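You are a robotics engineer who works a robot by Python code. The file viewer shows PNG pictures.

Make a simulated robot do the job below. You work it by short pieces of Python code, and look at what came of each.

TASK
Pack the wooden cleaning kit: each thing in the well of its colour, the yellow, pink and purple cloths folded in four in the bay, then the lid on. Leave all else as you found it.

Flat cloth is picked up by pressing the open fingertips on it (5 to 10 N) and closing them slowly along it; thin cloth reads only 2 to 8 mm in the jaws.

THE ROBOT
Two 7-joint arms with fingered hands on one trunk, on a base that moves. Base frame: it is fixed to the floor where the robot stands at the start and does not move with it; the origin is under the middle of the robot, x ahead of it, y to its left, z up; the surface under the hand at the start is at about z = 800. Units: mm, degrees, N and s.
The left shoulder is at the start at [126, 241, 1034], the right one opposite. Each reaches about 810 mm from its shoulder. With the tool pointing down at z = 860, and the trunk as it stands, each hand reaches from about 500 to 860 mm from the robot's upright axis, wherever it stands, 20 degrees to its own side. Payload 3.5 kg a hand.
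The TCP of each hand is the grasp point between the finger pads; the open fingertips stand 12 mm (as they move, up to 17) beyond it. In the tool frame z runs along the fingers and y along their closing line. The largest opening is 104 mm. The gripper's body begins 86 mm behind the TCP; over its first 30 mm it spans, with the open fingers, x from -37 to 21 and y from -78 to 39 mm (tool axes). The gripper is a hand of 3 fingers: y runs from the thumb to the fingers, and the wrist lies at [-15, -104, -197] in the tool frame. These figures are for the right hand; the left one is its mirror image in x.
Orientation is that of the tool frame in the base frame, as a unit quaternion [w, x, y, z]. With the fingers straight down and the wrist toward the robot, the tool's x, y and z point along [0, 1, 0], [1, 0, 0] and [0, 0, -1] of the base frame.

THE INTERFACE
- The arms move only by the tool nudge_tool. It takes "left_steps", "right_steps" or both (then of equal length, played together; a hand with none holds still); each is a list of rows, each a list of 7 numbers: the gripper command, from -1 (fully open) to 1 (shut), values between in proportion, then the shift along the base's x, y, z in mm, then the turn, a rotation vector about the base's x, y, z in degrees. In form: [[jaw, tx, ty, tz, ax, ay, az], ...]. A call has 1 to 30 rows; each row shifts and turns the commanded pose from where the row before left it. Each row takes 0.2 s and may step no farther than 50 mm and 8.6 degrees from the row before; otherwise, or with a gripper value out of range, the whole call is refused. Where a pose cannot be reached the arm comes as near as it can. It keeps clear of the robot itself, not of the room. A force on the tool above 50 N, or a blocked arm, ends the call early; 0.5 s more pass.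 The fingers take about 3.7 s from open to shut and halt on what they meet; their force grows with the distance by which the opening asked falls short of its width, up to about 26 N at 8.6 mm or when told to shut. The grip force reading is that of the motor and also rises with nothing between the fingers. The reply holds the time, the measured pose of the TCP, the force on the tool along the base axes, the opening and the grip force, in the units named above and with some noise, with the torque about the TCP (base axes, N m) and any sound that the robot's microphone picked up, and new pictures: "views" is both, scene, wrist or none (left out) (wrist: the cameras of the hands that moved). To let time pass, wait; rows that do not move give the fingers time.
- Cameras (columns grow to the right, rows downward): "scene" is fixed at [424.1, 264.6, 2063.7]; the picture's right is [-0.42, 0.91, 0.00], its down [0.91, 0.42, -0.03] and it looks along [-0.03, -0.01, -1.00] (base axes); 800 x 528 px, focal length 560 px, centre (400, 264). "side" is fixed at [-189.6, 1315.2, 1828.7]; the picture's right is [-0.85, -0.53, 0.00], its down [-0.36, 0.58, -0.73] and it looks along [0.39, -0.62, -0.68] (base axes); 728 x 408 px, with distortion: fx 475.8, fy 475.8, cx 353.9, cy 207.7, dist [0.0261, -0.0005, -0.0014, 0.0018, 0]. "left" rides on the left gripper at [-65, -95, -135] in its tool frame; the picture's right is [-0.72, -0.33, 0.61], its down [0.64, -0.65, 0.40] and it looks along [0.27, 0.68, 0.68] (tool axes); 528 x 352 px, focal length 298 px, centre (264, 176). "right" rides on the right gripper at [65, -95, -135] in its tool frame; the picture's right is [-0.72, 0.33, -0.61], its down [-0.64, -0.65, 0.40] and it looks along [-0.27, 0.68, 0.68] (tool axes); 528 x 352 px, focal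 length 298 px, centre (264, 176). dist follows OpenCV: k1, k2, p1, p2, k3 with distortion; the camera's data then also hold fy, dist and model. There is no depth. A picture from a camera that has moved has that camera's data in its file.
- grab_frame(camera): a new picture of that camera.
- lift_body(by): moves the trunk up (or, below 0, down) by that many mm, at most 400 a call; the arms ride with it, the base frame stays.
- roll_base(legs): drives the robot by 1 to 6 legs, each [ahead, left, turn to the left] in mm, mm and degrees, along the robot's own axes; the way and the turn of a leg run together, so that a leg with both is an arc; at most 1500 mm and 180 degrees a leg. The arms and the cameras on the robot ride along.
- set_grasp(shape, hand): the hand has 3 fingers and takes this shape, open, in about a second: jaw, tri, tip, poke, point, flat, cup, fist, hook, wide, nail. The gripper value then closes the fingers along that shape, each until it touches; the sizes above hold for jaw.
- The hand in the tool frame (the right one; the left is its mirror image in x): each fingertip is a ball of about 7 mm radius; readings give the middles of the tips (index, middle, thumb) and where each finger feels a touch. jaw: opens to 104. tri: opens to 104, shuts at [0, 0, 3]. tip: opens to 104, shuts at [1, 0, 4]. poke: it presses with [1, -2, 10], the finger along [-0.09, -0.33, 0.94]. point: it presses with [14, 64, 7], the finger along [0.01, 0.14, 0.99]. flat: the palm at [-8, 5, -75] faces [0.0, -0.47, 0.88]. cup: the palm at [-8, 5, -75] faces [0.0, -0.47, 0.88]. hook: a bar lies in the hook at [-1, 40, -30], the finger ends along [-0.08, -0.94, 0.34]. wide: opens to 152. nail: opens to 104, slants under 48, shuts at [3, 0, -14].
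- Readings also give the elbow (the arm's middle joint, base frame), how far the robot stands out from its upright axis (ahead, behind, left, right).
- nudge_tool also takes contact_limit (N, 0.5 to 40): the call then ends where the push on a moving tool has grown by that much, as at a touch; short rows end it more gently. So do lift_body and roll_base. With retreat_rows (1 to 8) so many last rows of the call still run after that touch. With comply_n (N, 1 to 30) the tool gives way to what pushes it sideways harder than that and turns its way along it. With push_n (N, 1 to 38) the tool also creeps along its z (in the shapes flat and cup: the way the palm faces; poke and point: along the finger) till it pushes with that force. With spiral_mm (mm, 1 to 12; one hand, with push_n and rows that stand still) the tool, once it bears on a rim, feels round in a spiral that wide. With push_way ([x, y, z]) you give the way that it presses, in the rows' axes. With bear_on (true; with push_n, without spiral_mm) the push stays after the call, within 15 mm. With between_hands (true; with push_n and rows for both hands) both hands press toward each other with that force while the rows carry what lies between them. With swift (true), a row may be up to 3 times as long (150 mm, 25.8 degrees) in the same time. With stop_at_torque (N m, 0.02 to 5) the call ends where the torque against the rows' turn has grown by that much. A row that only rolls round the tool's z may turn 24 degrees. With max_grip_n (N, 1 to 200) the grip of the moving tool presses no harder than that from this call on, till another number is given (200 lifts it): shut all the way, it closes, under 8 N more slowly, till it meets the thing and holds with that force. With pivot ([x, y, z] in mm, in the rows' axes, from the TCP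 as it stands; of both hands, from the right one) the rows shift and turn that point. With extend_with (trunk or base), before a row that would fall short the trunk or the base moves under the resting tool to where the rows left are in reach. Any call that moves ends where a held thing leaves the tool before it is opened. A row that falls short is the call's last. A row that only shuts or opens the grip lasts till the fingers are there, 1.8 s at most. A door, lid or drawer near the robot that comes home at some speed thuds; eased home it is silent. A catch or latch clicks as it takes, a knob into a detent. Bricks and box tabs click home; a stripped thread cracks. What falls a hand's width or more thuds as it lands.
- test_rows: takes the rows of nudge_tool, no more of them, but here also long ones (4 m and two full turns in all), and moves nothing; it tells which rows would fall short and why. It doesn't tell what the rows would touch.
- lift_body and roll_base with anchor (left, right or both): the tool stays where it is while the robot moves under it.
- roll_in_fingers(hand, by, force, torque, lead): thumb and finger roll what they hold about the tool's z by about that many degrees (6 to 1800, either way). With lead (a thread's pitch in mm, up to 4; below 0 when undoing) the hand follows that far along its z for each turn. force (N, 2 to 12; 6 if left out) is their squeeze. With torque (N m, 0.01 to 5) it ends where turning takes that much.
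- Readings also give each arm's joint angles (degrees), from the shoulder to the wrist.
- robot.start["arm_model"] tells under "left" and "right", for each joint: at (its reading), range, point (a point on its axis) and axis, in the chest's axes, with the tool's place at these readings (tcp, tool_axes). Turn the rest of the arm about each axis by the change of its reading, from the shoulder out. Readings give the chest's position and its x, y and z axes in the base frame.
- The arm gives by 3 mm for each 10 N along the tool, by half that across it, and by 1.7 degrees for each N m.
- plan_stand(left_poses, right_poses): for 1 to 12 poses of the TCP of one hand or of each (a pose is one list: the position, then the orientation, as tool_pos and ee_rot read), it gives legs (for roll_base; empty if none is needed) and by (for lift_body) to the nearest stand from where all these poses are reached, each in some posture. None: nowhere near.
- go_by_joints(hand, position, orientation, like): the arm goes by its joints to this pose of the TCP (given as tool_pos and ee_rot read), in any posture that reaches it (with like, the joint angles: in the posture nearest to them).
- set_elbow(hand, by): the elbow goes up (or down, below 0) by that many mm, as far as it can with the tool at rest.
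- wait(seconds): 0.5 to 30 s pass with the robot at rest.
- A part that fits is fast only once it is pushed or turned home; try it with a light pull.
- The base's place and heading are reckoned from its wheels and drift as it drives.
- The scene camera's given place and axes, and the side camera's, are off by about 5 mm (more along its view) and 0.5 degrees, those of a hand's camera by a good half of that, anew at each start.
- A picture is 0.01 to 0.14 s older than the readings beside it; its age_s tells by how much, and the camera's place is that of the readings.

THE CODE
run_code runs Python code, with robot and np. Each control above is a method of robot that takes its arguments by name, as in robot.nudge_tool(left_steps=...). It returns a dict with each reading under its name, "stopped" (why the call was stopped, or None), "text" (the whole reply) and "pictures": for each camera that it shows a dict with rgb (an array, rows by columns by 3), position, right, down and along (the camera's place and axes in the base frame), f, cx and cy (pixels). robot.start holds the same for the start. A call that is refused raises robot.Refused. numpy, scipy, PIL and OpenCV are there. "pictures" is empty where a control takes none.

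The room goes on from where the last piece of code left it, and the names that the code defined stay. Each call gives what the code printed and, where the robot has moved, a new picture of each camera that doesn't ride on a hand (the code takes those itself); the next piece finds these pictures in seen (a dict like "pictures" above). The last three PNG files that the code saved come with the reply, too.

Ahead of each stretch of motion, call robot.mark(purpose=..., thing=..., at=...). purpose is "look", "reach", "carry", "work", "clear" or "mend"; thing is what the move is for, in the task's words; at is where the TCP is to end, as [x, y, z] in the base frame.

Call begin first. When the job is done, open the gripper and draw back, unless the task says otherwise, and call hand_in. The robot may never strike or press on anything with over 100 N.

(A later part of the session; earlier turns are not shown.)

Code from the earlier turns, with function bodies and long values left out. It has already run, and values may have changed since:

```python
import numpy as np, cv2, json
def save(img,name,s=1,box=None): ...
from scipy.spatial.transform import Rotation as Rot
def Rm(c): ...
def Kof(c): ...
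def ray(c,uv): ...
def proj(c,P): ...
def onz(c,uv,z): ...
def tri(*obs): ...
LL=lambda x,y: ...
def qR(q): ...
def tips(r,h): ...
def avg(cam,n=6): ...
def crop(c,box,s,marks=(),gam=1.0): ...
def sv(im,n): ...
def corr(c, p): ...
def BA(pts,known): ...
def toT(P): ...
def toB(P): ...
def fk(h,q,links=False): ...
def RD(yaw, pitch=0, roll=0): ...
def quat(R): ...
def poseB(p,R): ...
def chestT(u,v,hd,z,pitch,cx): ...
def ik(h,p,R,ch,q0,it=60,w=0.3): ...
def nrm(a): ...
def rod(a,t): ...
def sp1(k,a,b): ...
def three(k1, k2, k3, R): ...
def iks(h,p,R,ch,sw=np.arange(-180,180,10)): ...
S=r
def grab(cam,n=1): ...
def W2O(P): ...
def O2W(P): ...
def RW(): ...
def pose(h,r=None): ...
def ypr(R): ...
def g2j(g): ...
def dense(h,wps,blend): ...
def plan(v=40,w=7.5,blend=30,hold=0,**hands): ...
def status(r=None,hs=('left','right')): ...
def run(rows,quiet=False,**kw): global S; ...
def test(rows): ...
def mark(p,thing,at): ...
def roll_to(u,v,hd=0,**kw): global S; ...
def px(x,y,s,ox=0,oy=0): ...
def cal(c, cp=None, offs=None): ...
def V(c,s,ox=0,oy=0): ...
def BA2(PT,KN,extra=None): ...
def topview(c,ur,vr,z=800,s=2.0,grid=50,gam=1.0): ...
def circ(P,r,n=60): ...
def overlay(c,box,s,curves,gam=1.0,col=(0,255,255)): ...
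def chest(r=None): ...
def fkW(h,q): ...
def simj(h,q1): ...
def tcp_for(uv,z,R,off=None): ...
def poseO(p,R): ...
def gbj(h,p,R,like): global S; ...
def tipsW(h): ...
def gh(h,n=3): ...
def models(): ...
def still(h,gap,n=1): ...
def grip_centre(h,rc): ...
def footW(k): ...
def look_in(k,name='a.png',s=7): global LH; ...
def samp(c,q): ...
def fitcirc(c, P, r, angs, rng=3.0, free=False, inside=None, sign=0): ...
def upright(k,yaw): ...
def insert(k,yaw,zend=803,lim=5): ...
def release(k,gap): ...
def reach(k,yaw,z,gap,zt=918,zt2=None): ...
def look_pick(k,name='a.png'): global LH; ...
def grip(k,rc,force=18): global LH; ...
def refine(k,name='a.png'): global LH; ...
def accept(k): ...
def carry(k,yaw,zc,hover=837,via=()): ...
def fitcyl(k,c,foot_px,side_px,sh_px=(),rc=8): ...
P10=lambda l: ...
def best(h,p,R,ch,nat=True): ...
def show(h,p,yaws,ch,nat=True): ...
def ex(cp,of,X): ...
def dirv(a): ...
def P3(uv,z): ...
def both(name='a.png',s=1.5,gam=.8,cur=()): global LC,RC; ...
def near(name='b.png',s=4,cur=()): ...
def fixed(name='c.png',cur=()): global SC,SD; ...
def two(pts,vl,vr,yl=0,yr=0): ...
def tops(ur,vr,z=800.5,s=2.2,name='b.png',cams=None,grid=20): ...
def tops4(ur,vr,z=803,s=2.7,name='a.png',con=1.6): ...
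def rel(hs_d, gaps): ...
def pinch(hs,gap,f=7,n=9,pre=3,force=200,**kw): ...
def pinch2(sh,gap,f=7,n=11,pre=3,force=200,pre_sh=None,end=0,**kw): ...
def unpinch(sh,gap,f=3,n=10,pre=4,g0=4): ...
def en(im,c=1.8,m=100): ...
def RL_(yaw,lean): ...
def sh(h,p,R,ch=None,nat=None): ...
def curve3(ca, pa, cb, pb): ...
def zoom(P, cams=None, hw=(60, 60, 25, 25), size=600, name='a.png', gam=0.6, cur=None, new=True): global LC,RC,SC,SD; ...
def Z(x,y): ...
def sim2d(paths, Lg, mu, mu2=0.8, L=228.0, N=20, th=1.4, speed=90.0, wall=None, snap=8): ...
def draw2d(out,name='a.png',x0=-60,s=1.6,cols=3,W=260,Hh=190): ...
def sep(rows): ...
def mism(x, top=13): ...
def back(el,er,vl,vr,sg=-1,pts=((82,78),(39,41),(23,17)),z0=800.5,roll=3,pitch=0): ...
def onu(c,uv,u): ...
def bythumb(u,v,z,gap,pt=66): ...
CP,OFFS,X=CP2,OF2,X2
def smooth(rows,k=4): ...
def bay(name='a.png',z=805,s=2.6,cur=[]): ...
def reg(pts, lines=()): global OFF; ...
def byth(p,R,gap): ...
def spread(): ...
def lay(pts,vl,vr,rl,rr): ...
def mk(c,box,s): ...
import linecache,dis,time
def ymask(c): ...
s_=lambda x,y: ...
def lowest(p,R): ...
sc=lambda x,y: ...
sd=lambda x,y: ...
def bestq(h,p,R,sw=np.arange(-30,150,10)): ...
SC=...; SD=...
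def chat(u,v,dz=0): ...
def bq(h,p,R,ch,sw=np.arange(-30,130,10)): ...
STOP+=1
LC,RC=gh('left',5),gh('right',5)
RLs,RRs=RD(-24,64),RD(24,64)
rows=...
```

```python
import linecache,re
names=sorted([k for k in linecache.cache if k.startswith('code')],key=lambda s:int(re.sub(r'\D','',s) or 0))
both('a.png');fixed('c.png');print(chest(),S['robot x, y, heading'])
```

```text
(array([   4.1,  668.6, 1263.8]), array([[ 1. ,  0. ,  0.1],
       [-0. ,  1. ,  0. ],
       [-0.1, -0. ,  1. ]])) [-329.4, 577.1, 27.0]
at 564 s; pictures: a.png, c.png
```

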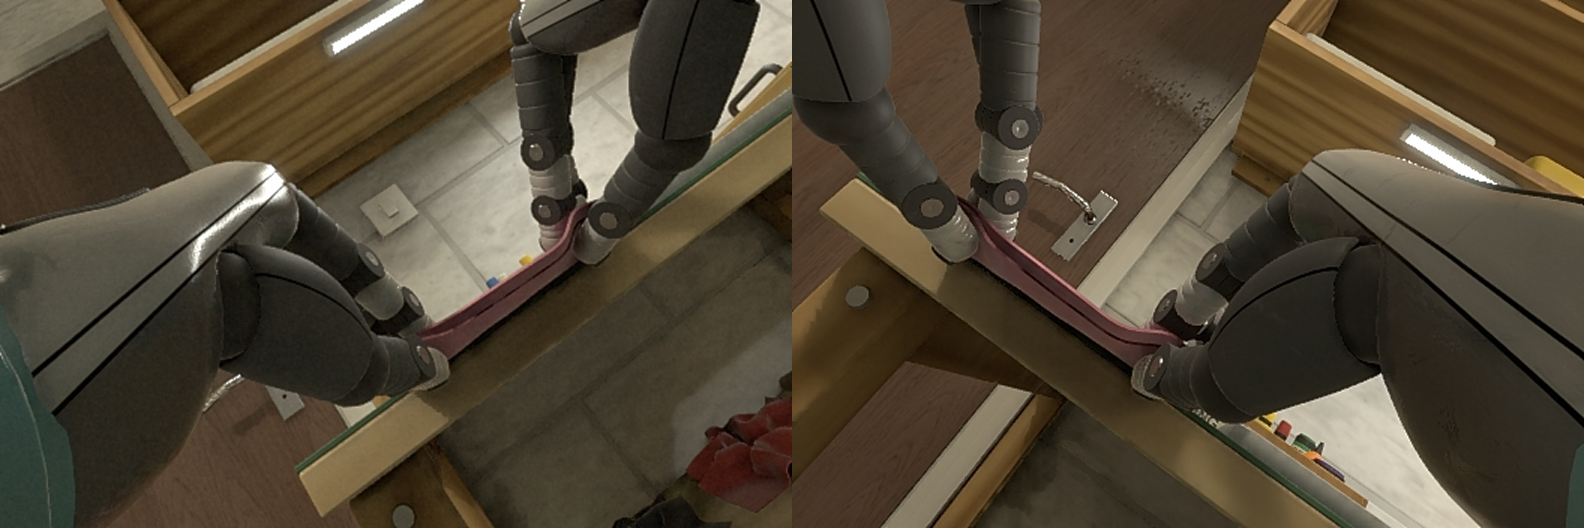

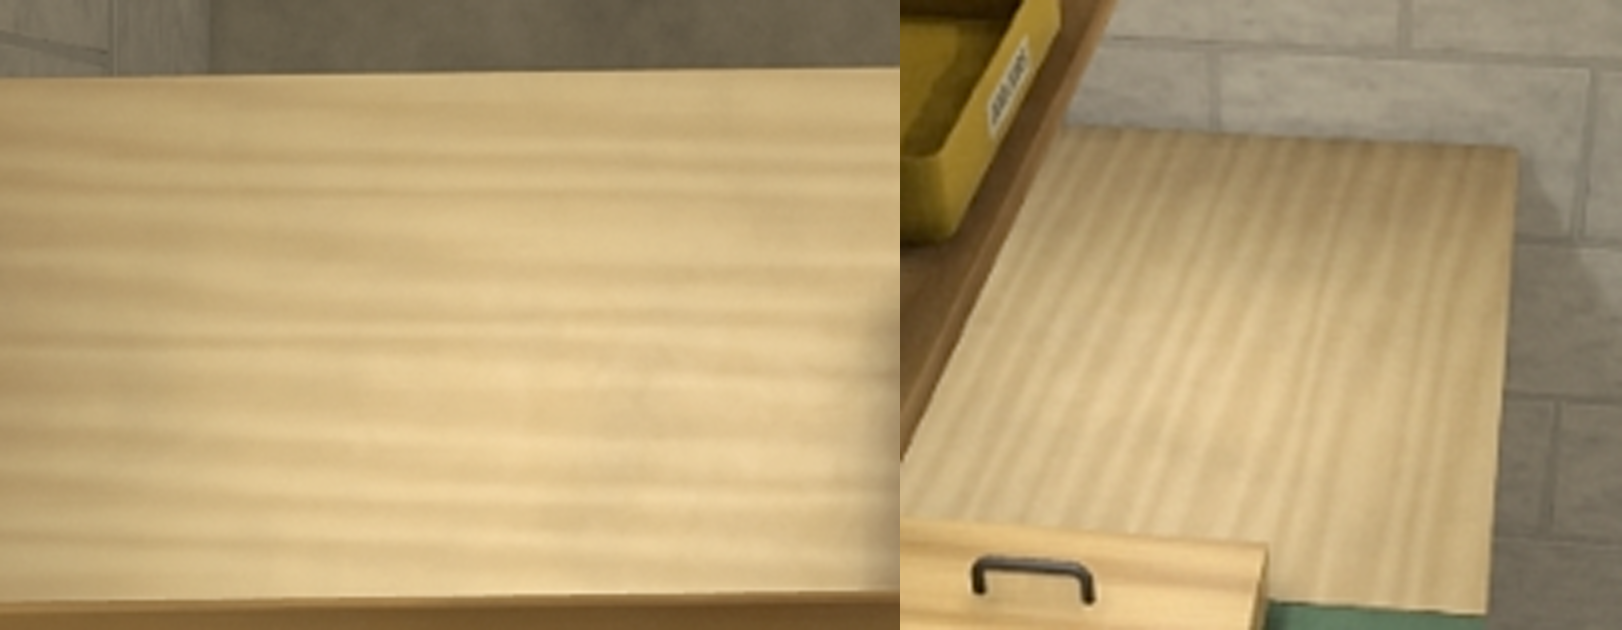

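```python
def two(u,v,z,pt,tw=0,sp=89,yaw=0,ro=24,dzr=0):
    # both hands on the strip's end: centre (u,v,z), pitch, twist about z
    Rt=Rot.from_euler('z',tw,degrees=True).as_matrix();c=np.array([u,v,z],float);o={}
    for h,s in(('left',1),('right',-1)):
        o[h]=(c+Rt@[0,s*sp/2,0]+[0,0,-s*dzr/2],Rt@RD(-s*yaw,pt,-s*ro))
    return o
def twos(L,gap=None): return {h:[w[h] if gap is None else w[h]+(gap,) for w in L] for h in('left','right')}
for h in('left','right'): print(h,pose(h)[0],tipsW(h).round(1).tolist())
pl,pr=pose('left')[0],pose('right')[0]
L=[dict(left=(pl+[2,0,15],RD(-24,63)),right=(pr+[2,0,14],RD(24,63))),
   two(410,667,868,26,tw=5,sp=88,yaw=10,ro=18),two(492,669,945,4,tw=3,sp=88,ro=24,dzr=-2),two(556,668,1055,2,tw=0,sp=88,dzr=-4),two(566,667,1098,6,sp=88,dzr=-4)]
ch=chest()
for w in L:
    for h in w: print(h,w[h][0].round(),ypr(w[h][1]).round(),bq(h,*w[h],ch))
rows=smooth(plan(**twos(L),v=[8,17,21,21,16],w=6.5,blend=10),3)
print(sep(rows));print(len(rows['left_steps']),test(rows))
print('--- after the drive')
for ub in (60,95):
  ch2=(ch[0]+[ub+27,0,0],ch[1]);print(ub)
  for w in [two(757,662,1085,14),two(706,662,1038,10),two(628,662,948,0),two(667,662,910,0),two(710,662,875,-3),two(730,662,850,-3),two(730,662,850,-20)]:
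    for h in w: print(h,w[h][0].round(),ypr(w[h][1]).round(),bq(h,*w[h],ch2))
```

```text
left [339.4 709.9 808.2] [[343.6, 703.0, 808.8], [349.2, 715.6, 808.5], [339.1, 710.2, 798.8]]
right [349.3 621.5 811.4] [[350.9, 629.0, 811.9], [359.2, 611.1, 810.1], [349.3, 620.2, 800.8]]
left [341. 710. 823.] [-24.  63.   0.] (50, 50, [12, 28, -78, 85, 71, 61, -46], [65, 1026, 985])
right [351. 622. 825.] [24. 63. -0.] (51, 50, [11, 28, -74, 85, 69, 58, -45], [61, 310, 986])
left [406. 711. 868.] [ -5.  26. -18.] (30, 10, [-4, 11, -31, 114, -13, -37, 37], [4, 950, 963])
right [414. 623. 868.] [15. 26. 18.] (32, 20, [1, 16, -29, 112, 8, -35, 22], [28, 357, 968])
left [490. 713. 946.] [  3.   4. -24.] (36, 30, [31, 15, -36, 107, 14, -73, 53], [173, 970, 1005])
right [494. 625. 944.] [ 3.  4. 24.] (39, 40, [36, 21, -42, 104, 24, -67, 53], [193, 337, 1028])
left [ 556.  712. 1057.] [  0.   2. -24.] (49, 70, [74, 29, -68, 95, 47, -65, 71], [287, 1031, 1174])
right [ 556.  624. 1053.] [ 0.  2. 24.] (49, 70, [74, 29, -68, 95, 47, -65, 71], [286, 306, 1172])
left [ 566.  711. 1100.] [  0.   6. -24.] (48, 80, [86, 31, -77, 96, 51, -61, 77], [295, 1039, 1224])
right [ 566.  623. 1096.] [ 0.  6. 24.] (48, 70, [77, 29, -66, 96, 47, -66, 71], [291, 305, 1190])
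[89. 89. 89. 89. 89. 89. 88. 88. 88. 88. 88. 88. 88. 88. 88. 88. 88. 88. 88. 88. 88. 88. 88. 88. 88. 88.]
26 every row is in reach
left fingertips at the last pose, as now bent (base frame): [[186.0, 883.0, 1098.0], [179.0, 893.0, 1092.0], [171.0, 881.0, 1096.0]]
right fingertips at the last pose, as now bent (base frame): [[218.0, 815.0, 1094.0], [226.0, 800.0, 1085.0], [211.0, 804.0, 1090.0]]
--- after the drive
60
left [ 757.  706. 1085.] [  0.  14. -24.] (43, 90, [91, 20, -90, 67, 54, -39, 69], [404, 985, 1242])
right [ 757.  618. 1085.] [-0. 14. 24.] (44, 90, [91, 22, -90, 68, 55, -38, 68], [401, 342, 1242])
left [ 706.  706. 1038.] [  0.  10. -24.] (48, 90, [87, 26, -91, 81, 47, -43, 80], [393, 1013, 1221])
right [ 706.  618. 1038.] [ 0. 10. 24.] (50, 90, [87, 27, -91, 81, 47, -42, 78], [389, 315, 1222])
left [628. 706. 948.] [  0.  -0. -24.] (52, 90, [79, 29, -94, 91, 43, -46, 88], [377, 1031, 1183])
right [628. 618. 948.] [ 0. -0. 24.] (52, 80, [71, 31, -82, 91, 41, -51, 79], [361, 298, 1153])
left [667. 706. 910.] [  0.  -0. -24.] (45, 90, [76, 23, -94, 74, 47, -38, 79], [384, 1000, 1165])
right [667. 618. 910.] [ 0. -0. 24.] (47, 90, [76, 25, -94, 75, 48, -37, 78], [380, 328, 1166])
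left [710. 706. 875.] [  0.  -3. -24.] (34, 90, [74, 11, -93, 47, 69, -31, 54], [392, 939, 1152])
right [710. 618. 875.] [ 0. -3. 24.] (35, 90, [74, 13, -93, 48, 70, -31, 52], [390, 388, 1152])
left [730. 706. 850.] [  0.  -3. -24.] None
right [730. 618. 850.] [ 0. -3. 24.] (17, 30, [63, -4, -34, 20, 43, -37, 15], [378, 466, 1124])
left [730. 706. 850.] [  0. -20. -24.] None
right [730. 618. 850.] [ -0. -20.  24.] None
95
left [ 757.  706. 1085.] [  0.  14. -24.] (48, 90, [91, 25, -90, 80, 47, -44, 78], [431, 1012, 1241])
right [ 757.  618. 1085.] [-0. 14. 24.] (50, 90, [91, 27, -90, 81, 48, -43, 77], [426, 316, 1242])
left [ 706.  706. 1038.] [  0.  10. -24.] (52, 90, [86, 30, -91, 92, 41, -48, 87], [420, 1033, 1220])
right [ 706.  618. 1038.] [ 0. 10. 24.] (51, 70, [70, 29, -69, 92, 38, -56, 71], [402, 305, 1157])
left [628. 706. 948.] [  0.  -0. -24.] (43, 50, [46, 24, -52, 100, 29, -68, 64], [348, 1010, 1060])
right [628. 618. 948.] [ 0. -0. 24.] (43, 50, [45, 25, -50, 101, 30, -68, 62], [343, 319, 1060])
left [667. 706. 910.] [  0.  -0. -24.] (50, 90, [75, 27, -95, 85, 39, -42, 88], [410, 1021, 1164])
right [667. 618. 910.] [ 0. -0. 24.] (52, 90, [75, 29, -94, 86, 40, -41, 87], [405, 306, 1164])
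left [710. 706. 875.] [  0.  -3. -24.] (41, 90, [73, 18, -94, 63, 55, -34, 71], [420, 977, 1151])
right [710. 618. 875.] [ 0. -3. 24.] (43, 90, [73, 20, -94, 64, 55, -34, 69], [417, 351, 1151])
left [730. 706. 850.] [  0.  -3. -24.] (35, 90, [71, 12, -94, 49, 64, -29, 58], [421, 944, 1139])
right [730. 618. 850.] [ 0. -3. 24.] (36, 90, [71, 14, -94, 50, 65, -29, 57], [419, 383, 1139])
left [730. 706. 850.] [  0. -20. -24.] None
right [730. 618. 850.] [ -0. -20.  24.] None
at 566 s; pictures: scene, side
```

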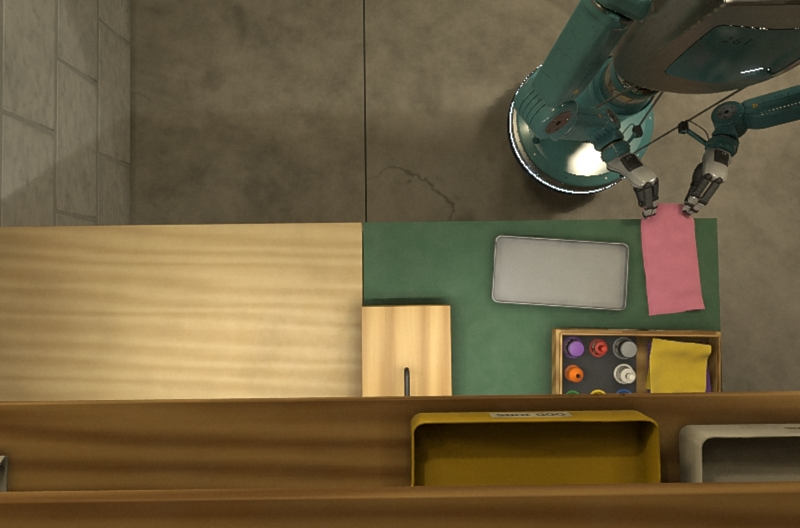

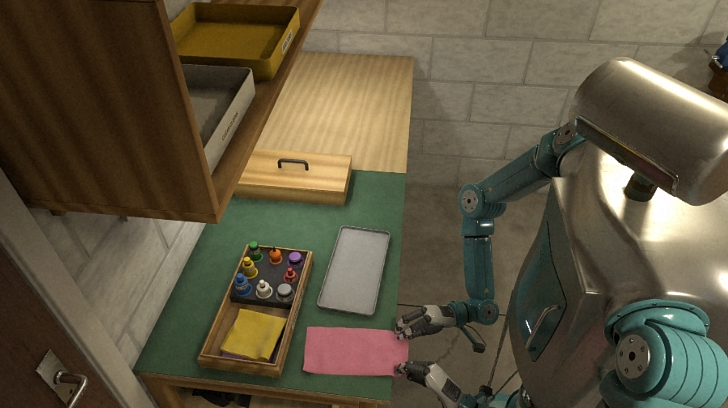

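```python
def trace(rows,h):
    p,R=pose(h);out=[]
    for r in rows[h+'_steps']:
        p=p+np.array(r[1:4])@RW();R=Rot.from_rotvec(np.radians(np.array(r[4:])@RW())).as_matrix()@R;out.append((p,R))
    return out
cl=[p+R@[-65,-95,-135] for p,R in trace(rows,'left')];cr=[p+R@[65,-95,-135] for p,R in trace(rows,'right')]
dc=np.linalg.norm(np.array(cl)-cr,axis=1);print(dc.round())
if dc.min()>70:
    mark('carry','pink cloth',[566,667,1098]);run(rows)
    time.sleep(1)
    zoom([570,667,960],hw=(176,176,70,80),size=600,cur=[])
```

```text
[102. 102. 103. 102. 102. 101. 101. 101. 100.  97.  93.  89.  85.  82.  80.  79.  79.  79.  79.  79.  79.  79.  79.  79.  79.  79.]
left [ 565.6  712.  1100.1] ypr [  0.3   5.8 -23.9] gap 0.0 grip 18.1 F [ 0.6 -1.8  0.8] q [75, 28, -63, 96, 46, -69, 69] el [ 292. 1026. 1181.]
right [ 566.5  622.9 1094.9] ypr [ 0.   5.9 23.8] gap 0.0 grip 18.4 F [1.9 0.2 0.2] q [111, 29, -113, 95, 60, -40, 94] el [ 292.  305. 1329.]
  t 571.9 stopped: None ["left joints allow a turn about the tool's z of: [110.0, -110.0]", "right joints allow a turn about the tool's z of: [100.0, -30.0]"]
at 573 s; pictures: scene, side, a.png
```

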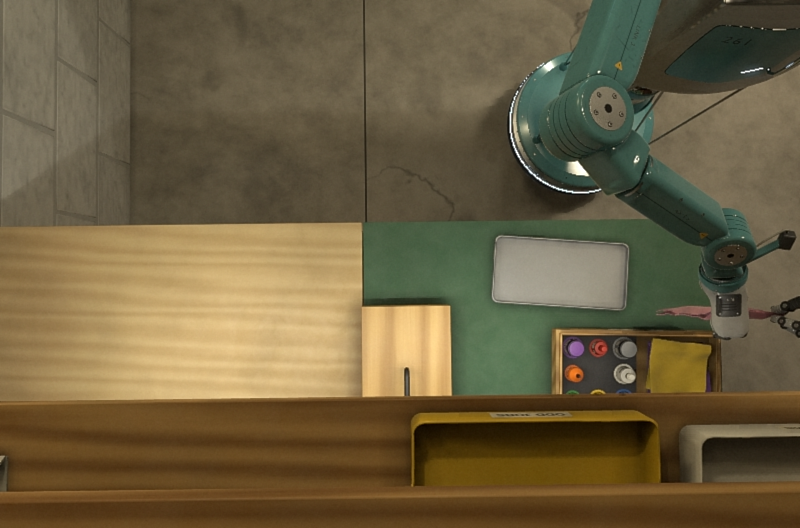

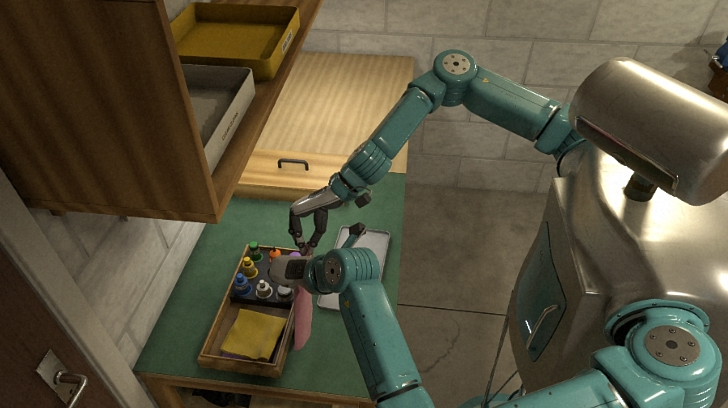

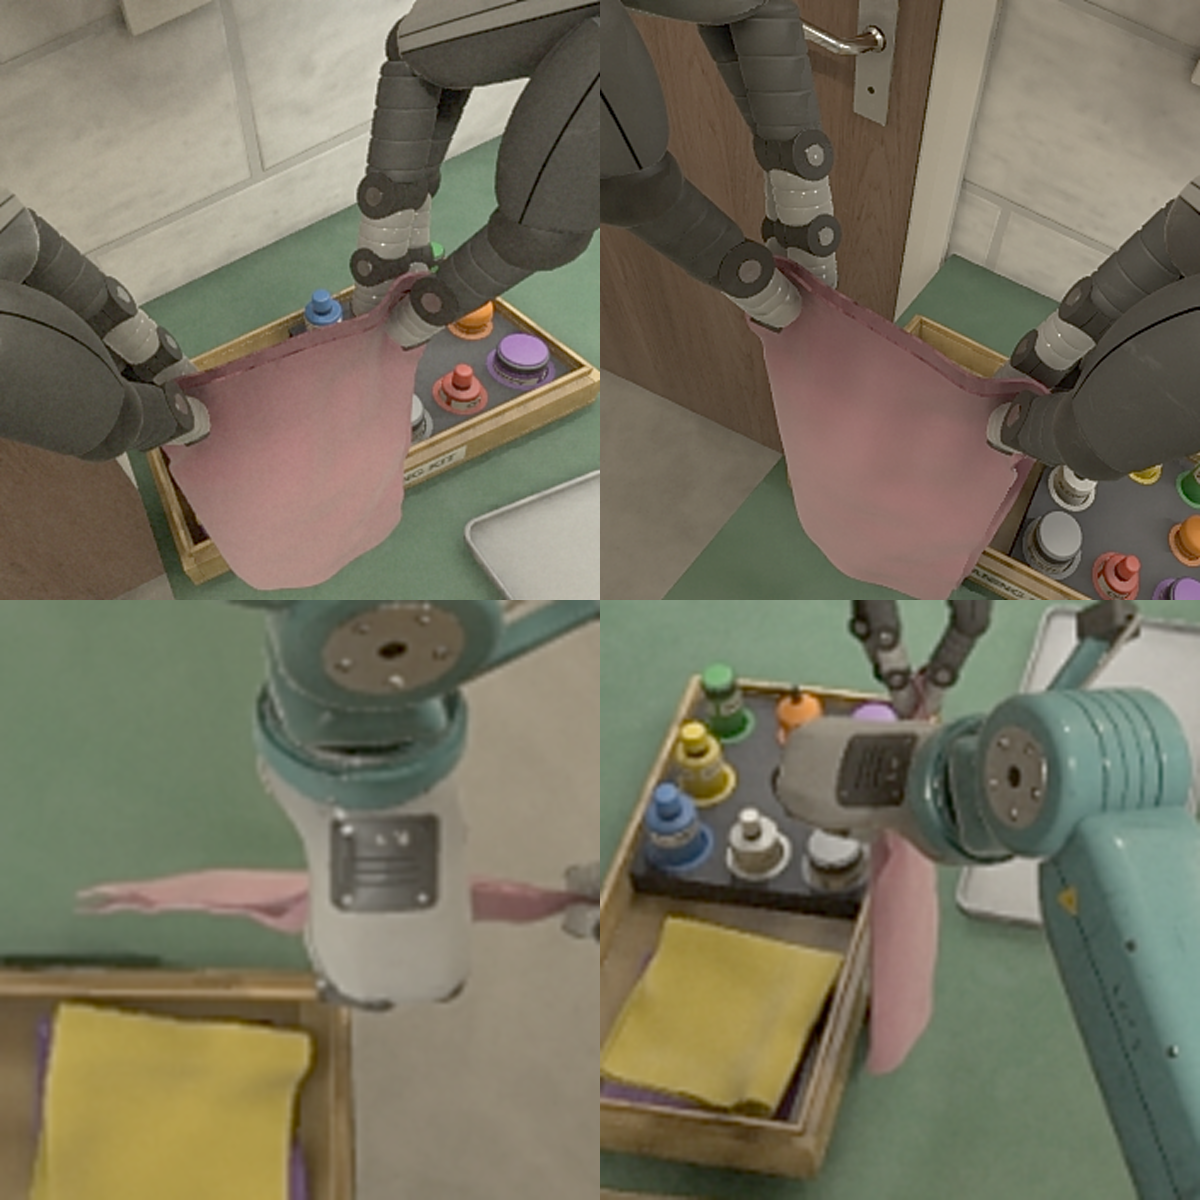

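```python
print(onu(*Z(880,1072),568),onu(*Z(402,515),568),onu(*Z(275,588),568))
print(tri(Z(80,902),Z(402,515)))
sv(np.hstack([crop(LC,(130,130,400,352),3,gam=.7),crop(RC,(130,130,400,352),3,gam=.7)]),'a.png')
print(cal(SC)['position'],cal(SD)['position'])
```

```text
[568.  751.4 916.3] [568.  611.6 888.3] [568.  703.7 869.9]
(array([573.7, 606.6, 870.1]), [array([0.1, 0.1]), array([0.2, 0.2])])
[ 499.1   60.5 2059.8] [ 381.2 1268.5 1827.1]
at 573 s; pictures: a.png
```

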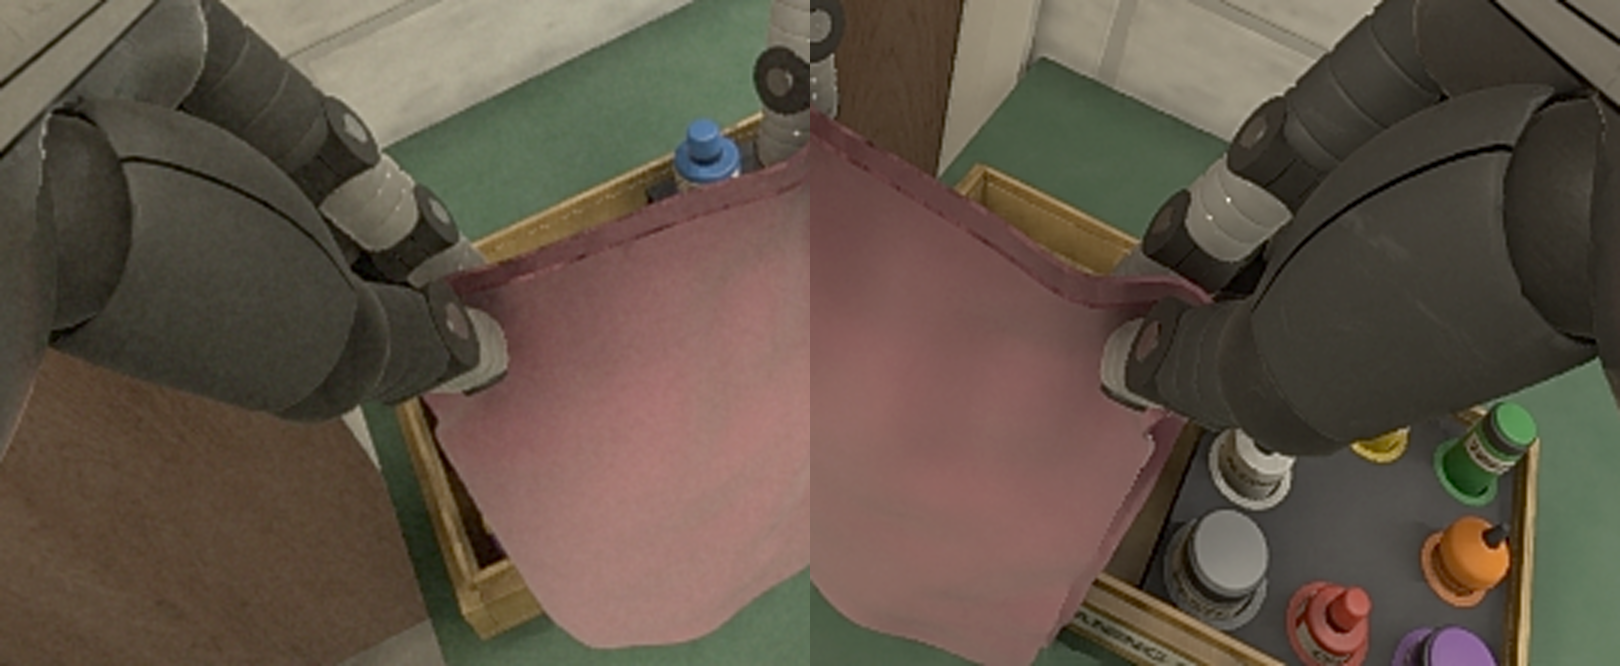

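```python
mark('carry','pink cloth',(691,663,1098))
roll_to(98,665);STOP+=1;OFFS[STOP]=OFFS[STOP-1].copy();OFF=OFFS[STOP].copy()
LC,RC=gh('left',5),gh('right',5)
K=['box fl','box bl','box fr','lip fl','lip bl','lip fr','foam bl','table fl']
sv(mk(LC,(0,0,528,352),3),'a.png');sv(mk(RC,(0,0,528,352),3),'b.png')
```

```text
base [ 92.6 666.4   0. ] 0.1902580764112134
left [ 687.9  712.5 1099.8] ypr [  0.6   5.8 -24. ] gap 0.0 grip 17.7 F [ 0.8 -1.8  1.1] q [75, 28, -63, 96, 46, -69, 69] el [ 412. 1026. 1181.]
right [ 689.3  623.5 1094.6] ypr [ 0.4  5.8 23.8] gap 0.0 grip 17.7 F [ 2.   0.3 -0.1] q [111, 29, -113, 95, 60, -40, 94] el [ 418.  304. 1329.]
  t 575.3 stopped: None []
at 576 s; pictures: scene, side, a.png, b.png
```

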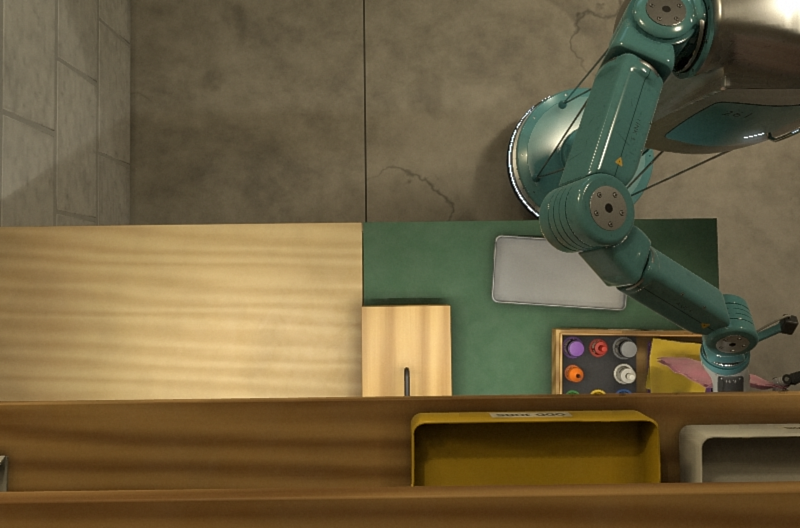

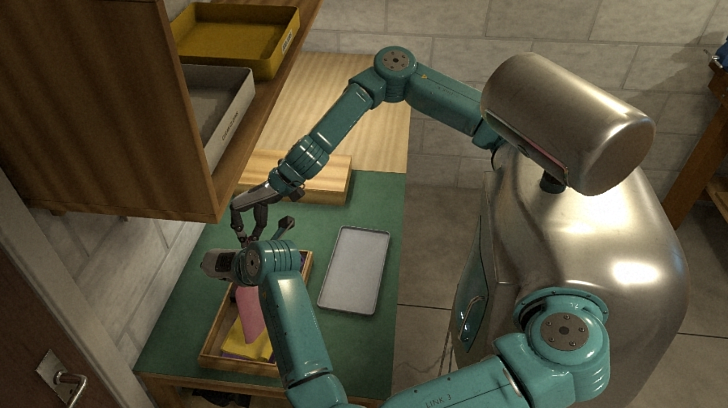

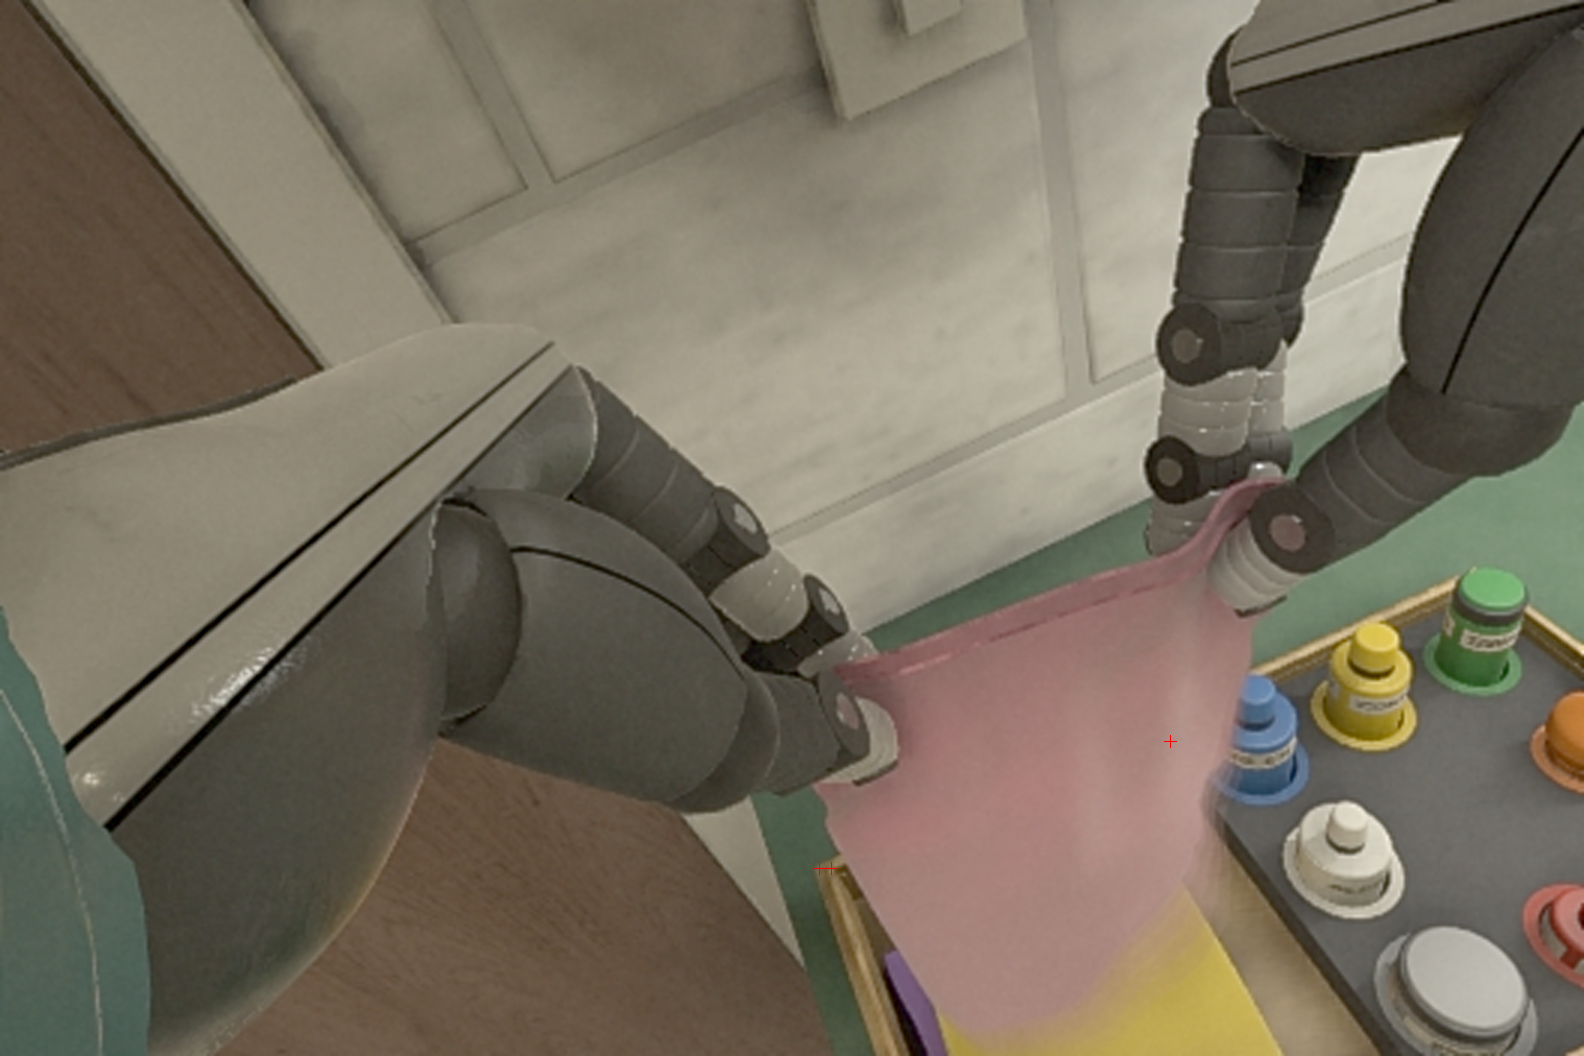

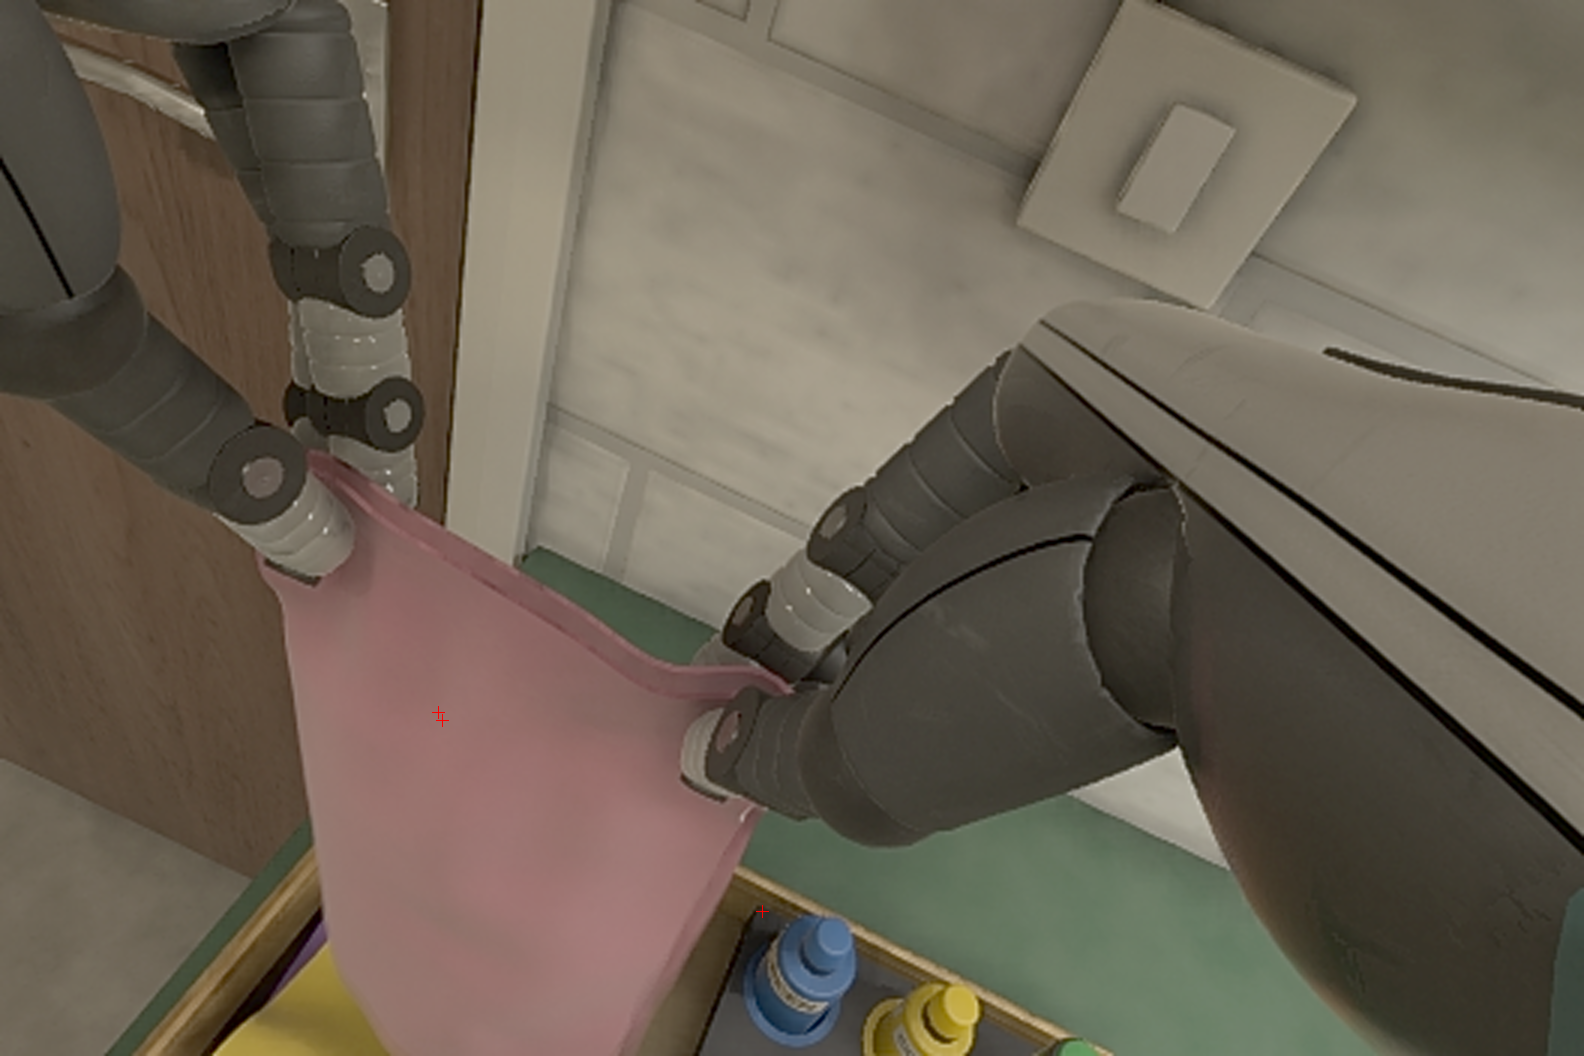

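```python
l,r=V(LC,3),V(RC,3)
reg([(*l(816,868),X['box bl']),(*l(1363,707),X['w yellow']),(*l(1472,662),X['w green']),(*l(1344,861),X['w white']),(*r(755,911),X['foam bl']),(*r(793,992),X['w blue'])])
status()
time.sleep(2)
zoom([690,667,900],hw=(176,176,70,80),size=600,cur=[])
```

```text
[  8.3 -13.1   3.1 950. ] [-0.3  1.2  0.5  2.7 -0.2 -0.3 -0.   2.3  3.1 -2.9  1.6 -1.   0.7 -0.5  0.7  0. ]
left [ 687.4  712.1 1099.8] ypr [ -0.1   5.8 -24. ] gap 0.0 grip 17.7 F [ 0.8 -1.8  1.1] q [75, 28, -63, 96, 46, -69, 69] el [ 415. 1029. 1181.]
right [ 687.7  623.  1094.6] ypr [-0.3  5.8 23.8] gap 0.0 grip 17.7 F [ 2.   0.3 -0.1] q [111, 29, -113, 95, 60, -40, 94] el [ 412.  307. 1329.]
  t 575.3 stopped: None []
at 579 s; pictures: a.png
```

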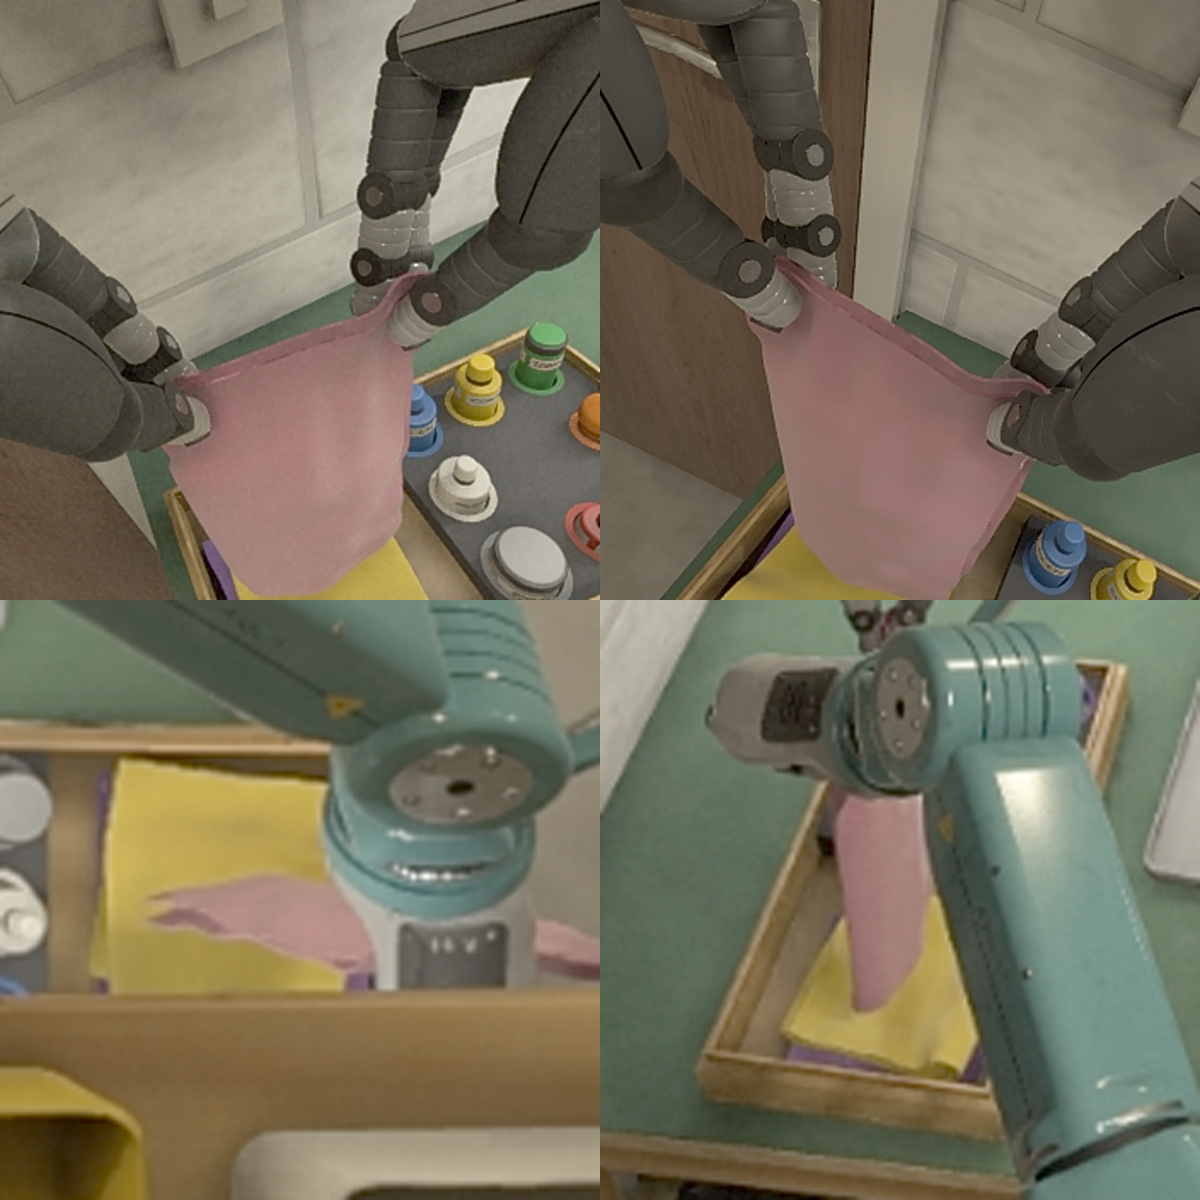

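```python
def onv(c,uv,v): d=ray(c,uv);return c['position']+d*(v-c['position'][1])/d[1]
print('left bottom',[onv(*Z(864,1011),v).round(1) for v in (720,727,734)])
print('right bottom',tri(Z(150,897),Z(402,520)),tri(Z(148,915),Z(402,520)))
c,q=Z(783,1035);print('yellow far left',[onz(c,[q],z) for z in (820,826)])
c,q=Z(945,1075);print('yellow near left',[onz(c,[q],z) for z in (835,845)])
c,q=Z(122,760);print('yellow near right',[onz(c,[q],z) for z in (830,840)])
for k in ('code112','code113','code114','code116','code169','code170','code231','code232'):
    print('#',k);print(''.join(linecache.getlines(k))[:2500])
```

```text
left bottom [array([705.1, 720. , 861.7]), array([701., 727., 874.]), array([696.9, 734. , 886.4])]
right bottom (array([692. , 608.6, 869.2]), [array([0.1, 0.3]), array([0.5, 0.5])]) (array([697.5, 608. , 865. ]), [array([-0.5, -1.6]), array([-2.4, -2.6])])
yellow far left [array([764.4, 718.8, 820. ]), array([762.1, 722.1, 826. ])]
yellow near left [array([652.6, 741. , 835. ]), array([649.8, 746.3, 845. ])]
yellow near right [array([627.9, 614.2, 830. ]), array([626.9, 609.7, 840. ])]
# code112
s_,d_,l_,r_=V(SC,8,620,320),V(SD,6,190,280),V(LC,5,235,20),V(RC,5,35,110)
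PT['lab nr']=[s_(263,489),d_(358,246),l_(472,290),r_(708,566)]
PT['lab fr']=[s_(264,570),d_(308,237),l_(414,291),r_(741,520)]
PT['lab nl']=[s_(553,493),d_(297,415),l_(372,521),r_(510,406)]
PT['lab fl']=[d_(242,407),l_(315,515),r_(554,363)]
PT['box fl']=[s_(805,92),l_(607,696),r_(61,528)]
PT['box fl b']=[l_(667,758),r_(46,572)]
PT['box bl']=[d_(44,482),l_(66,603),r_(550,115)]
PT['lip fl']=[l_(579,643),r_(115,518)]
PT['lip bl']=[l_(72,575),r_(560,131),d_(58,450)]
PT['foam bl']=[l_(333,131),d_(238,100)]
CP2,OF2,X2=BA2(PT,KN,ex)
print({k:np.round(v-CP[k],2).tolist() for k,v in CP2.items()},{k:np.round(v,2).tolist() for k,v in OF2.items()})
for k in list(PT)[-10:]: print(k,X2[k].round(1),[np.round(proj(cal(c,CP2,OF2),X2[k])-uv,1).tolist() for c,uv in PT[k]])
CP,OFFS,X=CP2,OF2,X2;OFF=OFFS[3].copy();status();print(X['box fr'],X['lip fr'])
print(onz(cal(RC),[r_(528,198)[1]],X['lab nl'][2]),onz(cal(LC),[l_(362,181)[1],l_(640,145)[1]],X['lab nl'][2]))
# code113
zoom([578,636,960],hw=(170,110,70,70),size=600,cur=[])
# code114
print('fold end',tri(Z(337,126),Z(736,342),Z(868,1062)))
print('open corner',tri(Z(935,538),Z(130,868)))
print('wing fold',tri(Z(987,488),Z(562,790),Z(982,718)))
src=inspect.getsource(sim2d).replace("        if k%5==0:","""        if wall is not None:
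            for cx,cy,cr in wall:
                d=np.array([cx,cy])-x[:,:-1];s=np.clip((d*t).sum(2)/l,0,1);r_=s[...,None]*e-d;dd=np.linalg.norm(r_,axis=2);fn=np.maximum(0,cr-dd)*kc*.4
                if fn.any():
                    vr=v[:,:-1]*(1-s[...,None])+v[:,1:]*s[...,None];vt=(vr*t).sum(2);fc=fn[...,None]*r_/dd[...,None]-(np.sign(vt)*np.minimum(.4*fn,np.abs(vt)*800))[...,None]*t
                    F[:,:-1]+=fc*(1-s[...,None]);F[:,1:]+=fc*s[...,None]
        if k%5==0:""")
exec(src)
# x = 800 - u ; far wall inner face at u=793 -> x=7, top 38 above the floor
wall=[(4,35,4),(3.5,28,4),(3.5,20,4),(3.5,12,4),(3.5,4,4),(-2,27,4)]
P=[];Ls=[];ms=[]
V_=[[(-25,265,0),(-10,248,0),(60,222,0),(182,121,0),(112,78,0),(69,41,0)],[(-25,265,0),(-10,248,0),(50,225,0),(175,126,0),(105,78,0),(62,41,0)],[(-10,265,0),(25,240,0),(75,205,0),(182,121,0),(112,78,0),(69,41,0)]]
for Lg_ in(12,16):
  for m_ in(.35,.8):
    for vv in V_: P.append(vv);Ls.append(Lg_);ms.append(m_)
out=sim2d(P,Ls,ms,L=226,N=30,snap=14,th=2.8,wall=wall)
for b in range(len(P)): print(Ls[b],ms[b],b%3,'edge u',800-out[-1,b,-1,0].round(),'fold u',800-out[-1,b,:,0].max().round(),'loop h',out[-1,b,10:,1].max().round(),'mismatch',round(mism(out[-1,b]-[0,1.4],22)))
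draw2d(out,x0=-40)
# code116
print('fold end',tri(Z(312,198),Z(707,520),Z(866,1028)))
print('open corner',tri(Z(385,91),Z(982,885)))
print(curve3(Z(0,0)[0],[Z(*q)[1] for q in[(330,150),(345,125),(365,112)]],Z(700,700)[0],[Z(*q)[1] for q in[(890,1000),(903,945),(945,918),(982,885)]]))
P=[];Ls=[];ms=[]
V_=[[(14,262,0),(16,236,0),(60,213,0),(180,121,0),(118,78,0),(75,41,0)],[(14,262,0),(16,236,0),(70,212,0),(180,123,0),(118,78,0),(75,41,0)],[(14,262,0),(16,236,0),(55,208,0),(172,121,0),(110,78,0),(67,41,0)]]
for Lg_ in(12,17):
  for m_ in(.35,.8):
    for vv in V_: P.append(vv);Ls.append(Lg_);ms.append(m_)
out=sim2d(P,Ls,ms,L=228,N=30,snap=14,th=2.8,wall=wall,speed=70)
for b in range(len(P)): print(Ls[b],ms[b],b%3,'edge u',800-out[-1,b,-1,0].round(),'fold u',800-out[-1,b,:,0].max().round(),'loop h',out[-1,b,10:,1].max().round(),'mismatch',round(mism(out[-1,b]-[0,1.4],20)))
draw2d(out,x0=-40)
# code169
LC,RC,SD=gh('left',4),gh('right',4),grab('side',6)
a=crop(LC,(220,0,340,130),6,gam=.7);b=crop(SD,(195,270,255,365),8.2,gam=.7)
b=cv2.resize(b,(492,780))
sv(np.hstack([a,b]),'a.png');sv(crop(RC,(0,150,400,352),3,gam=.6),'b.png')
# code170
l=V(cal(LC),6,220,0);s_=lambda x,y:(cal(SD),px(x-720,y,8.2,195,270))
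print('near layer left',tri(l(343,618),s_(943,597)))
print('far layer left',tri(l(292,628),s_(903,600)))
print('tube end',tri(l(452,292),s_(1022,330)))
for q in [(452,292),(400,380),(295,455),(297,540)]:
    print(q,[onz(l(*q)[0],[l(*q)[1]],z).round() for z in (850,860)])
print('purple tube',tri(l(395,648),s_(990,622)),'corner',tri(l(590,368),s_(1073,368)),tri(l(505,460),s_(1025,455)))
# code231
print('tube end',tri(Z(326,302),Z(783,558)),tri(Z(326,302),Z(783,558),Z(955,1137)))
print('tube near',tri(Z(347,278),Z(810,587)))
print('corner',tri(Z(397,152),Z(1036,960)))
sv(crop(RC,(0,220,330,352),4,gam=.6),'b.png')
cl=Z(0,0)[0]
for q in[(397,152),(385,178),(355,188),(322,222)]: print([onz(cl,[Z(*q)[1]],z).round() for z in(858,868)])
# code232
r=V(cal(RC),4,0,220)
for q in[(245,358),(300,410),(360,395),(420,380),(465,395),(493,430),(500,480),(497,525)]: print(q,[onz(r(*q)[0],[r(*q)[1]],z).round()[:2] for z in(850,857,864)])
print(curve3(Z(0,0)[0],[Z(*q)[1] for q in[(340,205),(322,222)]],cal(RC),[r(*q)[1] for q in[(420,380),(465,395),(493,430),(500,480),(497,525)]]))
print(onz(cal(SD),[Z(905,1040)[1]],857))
at 579 s; pictures: none, as the robot has not moved
```

```python
def T2(u,z,pt,v=667.5,**k): return two(u,v,z,pt,sp=88.5,dzr=-4,**k)
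L=[T2(747,1082,12),T2(746,1056,12),T2(708,1033,9),T2(637,956,0)]
rows=smooth(plan(**twos(L),v=[14,7,13,16],blend=12),4)
t=test(rows);print(len(rows['left_steps']),sep(rows),t)
if 'short' not in t:
    mark('work','pink cloth',[637,667,956]);run(rows)
    bay(z=835)
```

```text
22 [89. 89. 89. 89. 89. 89. 89. 89. 89. 89. 89. 89. 89. 89. 89. 89. 89. 89. 89. 89. 89. 89.] every row is in reach
left fingertips at the last pose, as now bent (base frame): [[249.0, 915.0, 956.0], [241.0, 925.0, 950.0], [235.0, 913.0, 954.0]]
right fingertips at the last pose, as now bent (base frame): [[282.0, 848.0, 953.0], [289.0, 832.0, 945.0], [274.0, 837.0, 950.0]]
left [637.3 711.5 957.8] ypr [ -0.    0.3 -23.9] gap 0.0 grip 17.8 F [ 1.4 -1.3  1.4] q [59, 30, -68, 99, 35, -61, 75] el [ 378. 1038. 1111.]
right [636.6 623.2 953.4] ypr [-0.   0.  24.1] gap 0.0 grip 18.0 F [ 1.4 -0.1  0.1] q [93, 30, -114, 99, 40, -40, 106] el [ 417.  301. 1243.]
  t 583.8 stopped: None ["left joints allow a turn about the tool's z of: [40.0, -120.0]", "right joints allow a turn about the tool's z of: [120.0, -120.0]"]
at 584 s; pictures: scene, side, a.png, b.png
```

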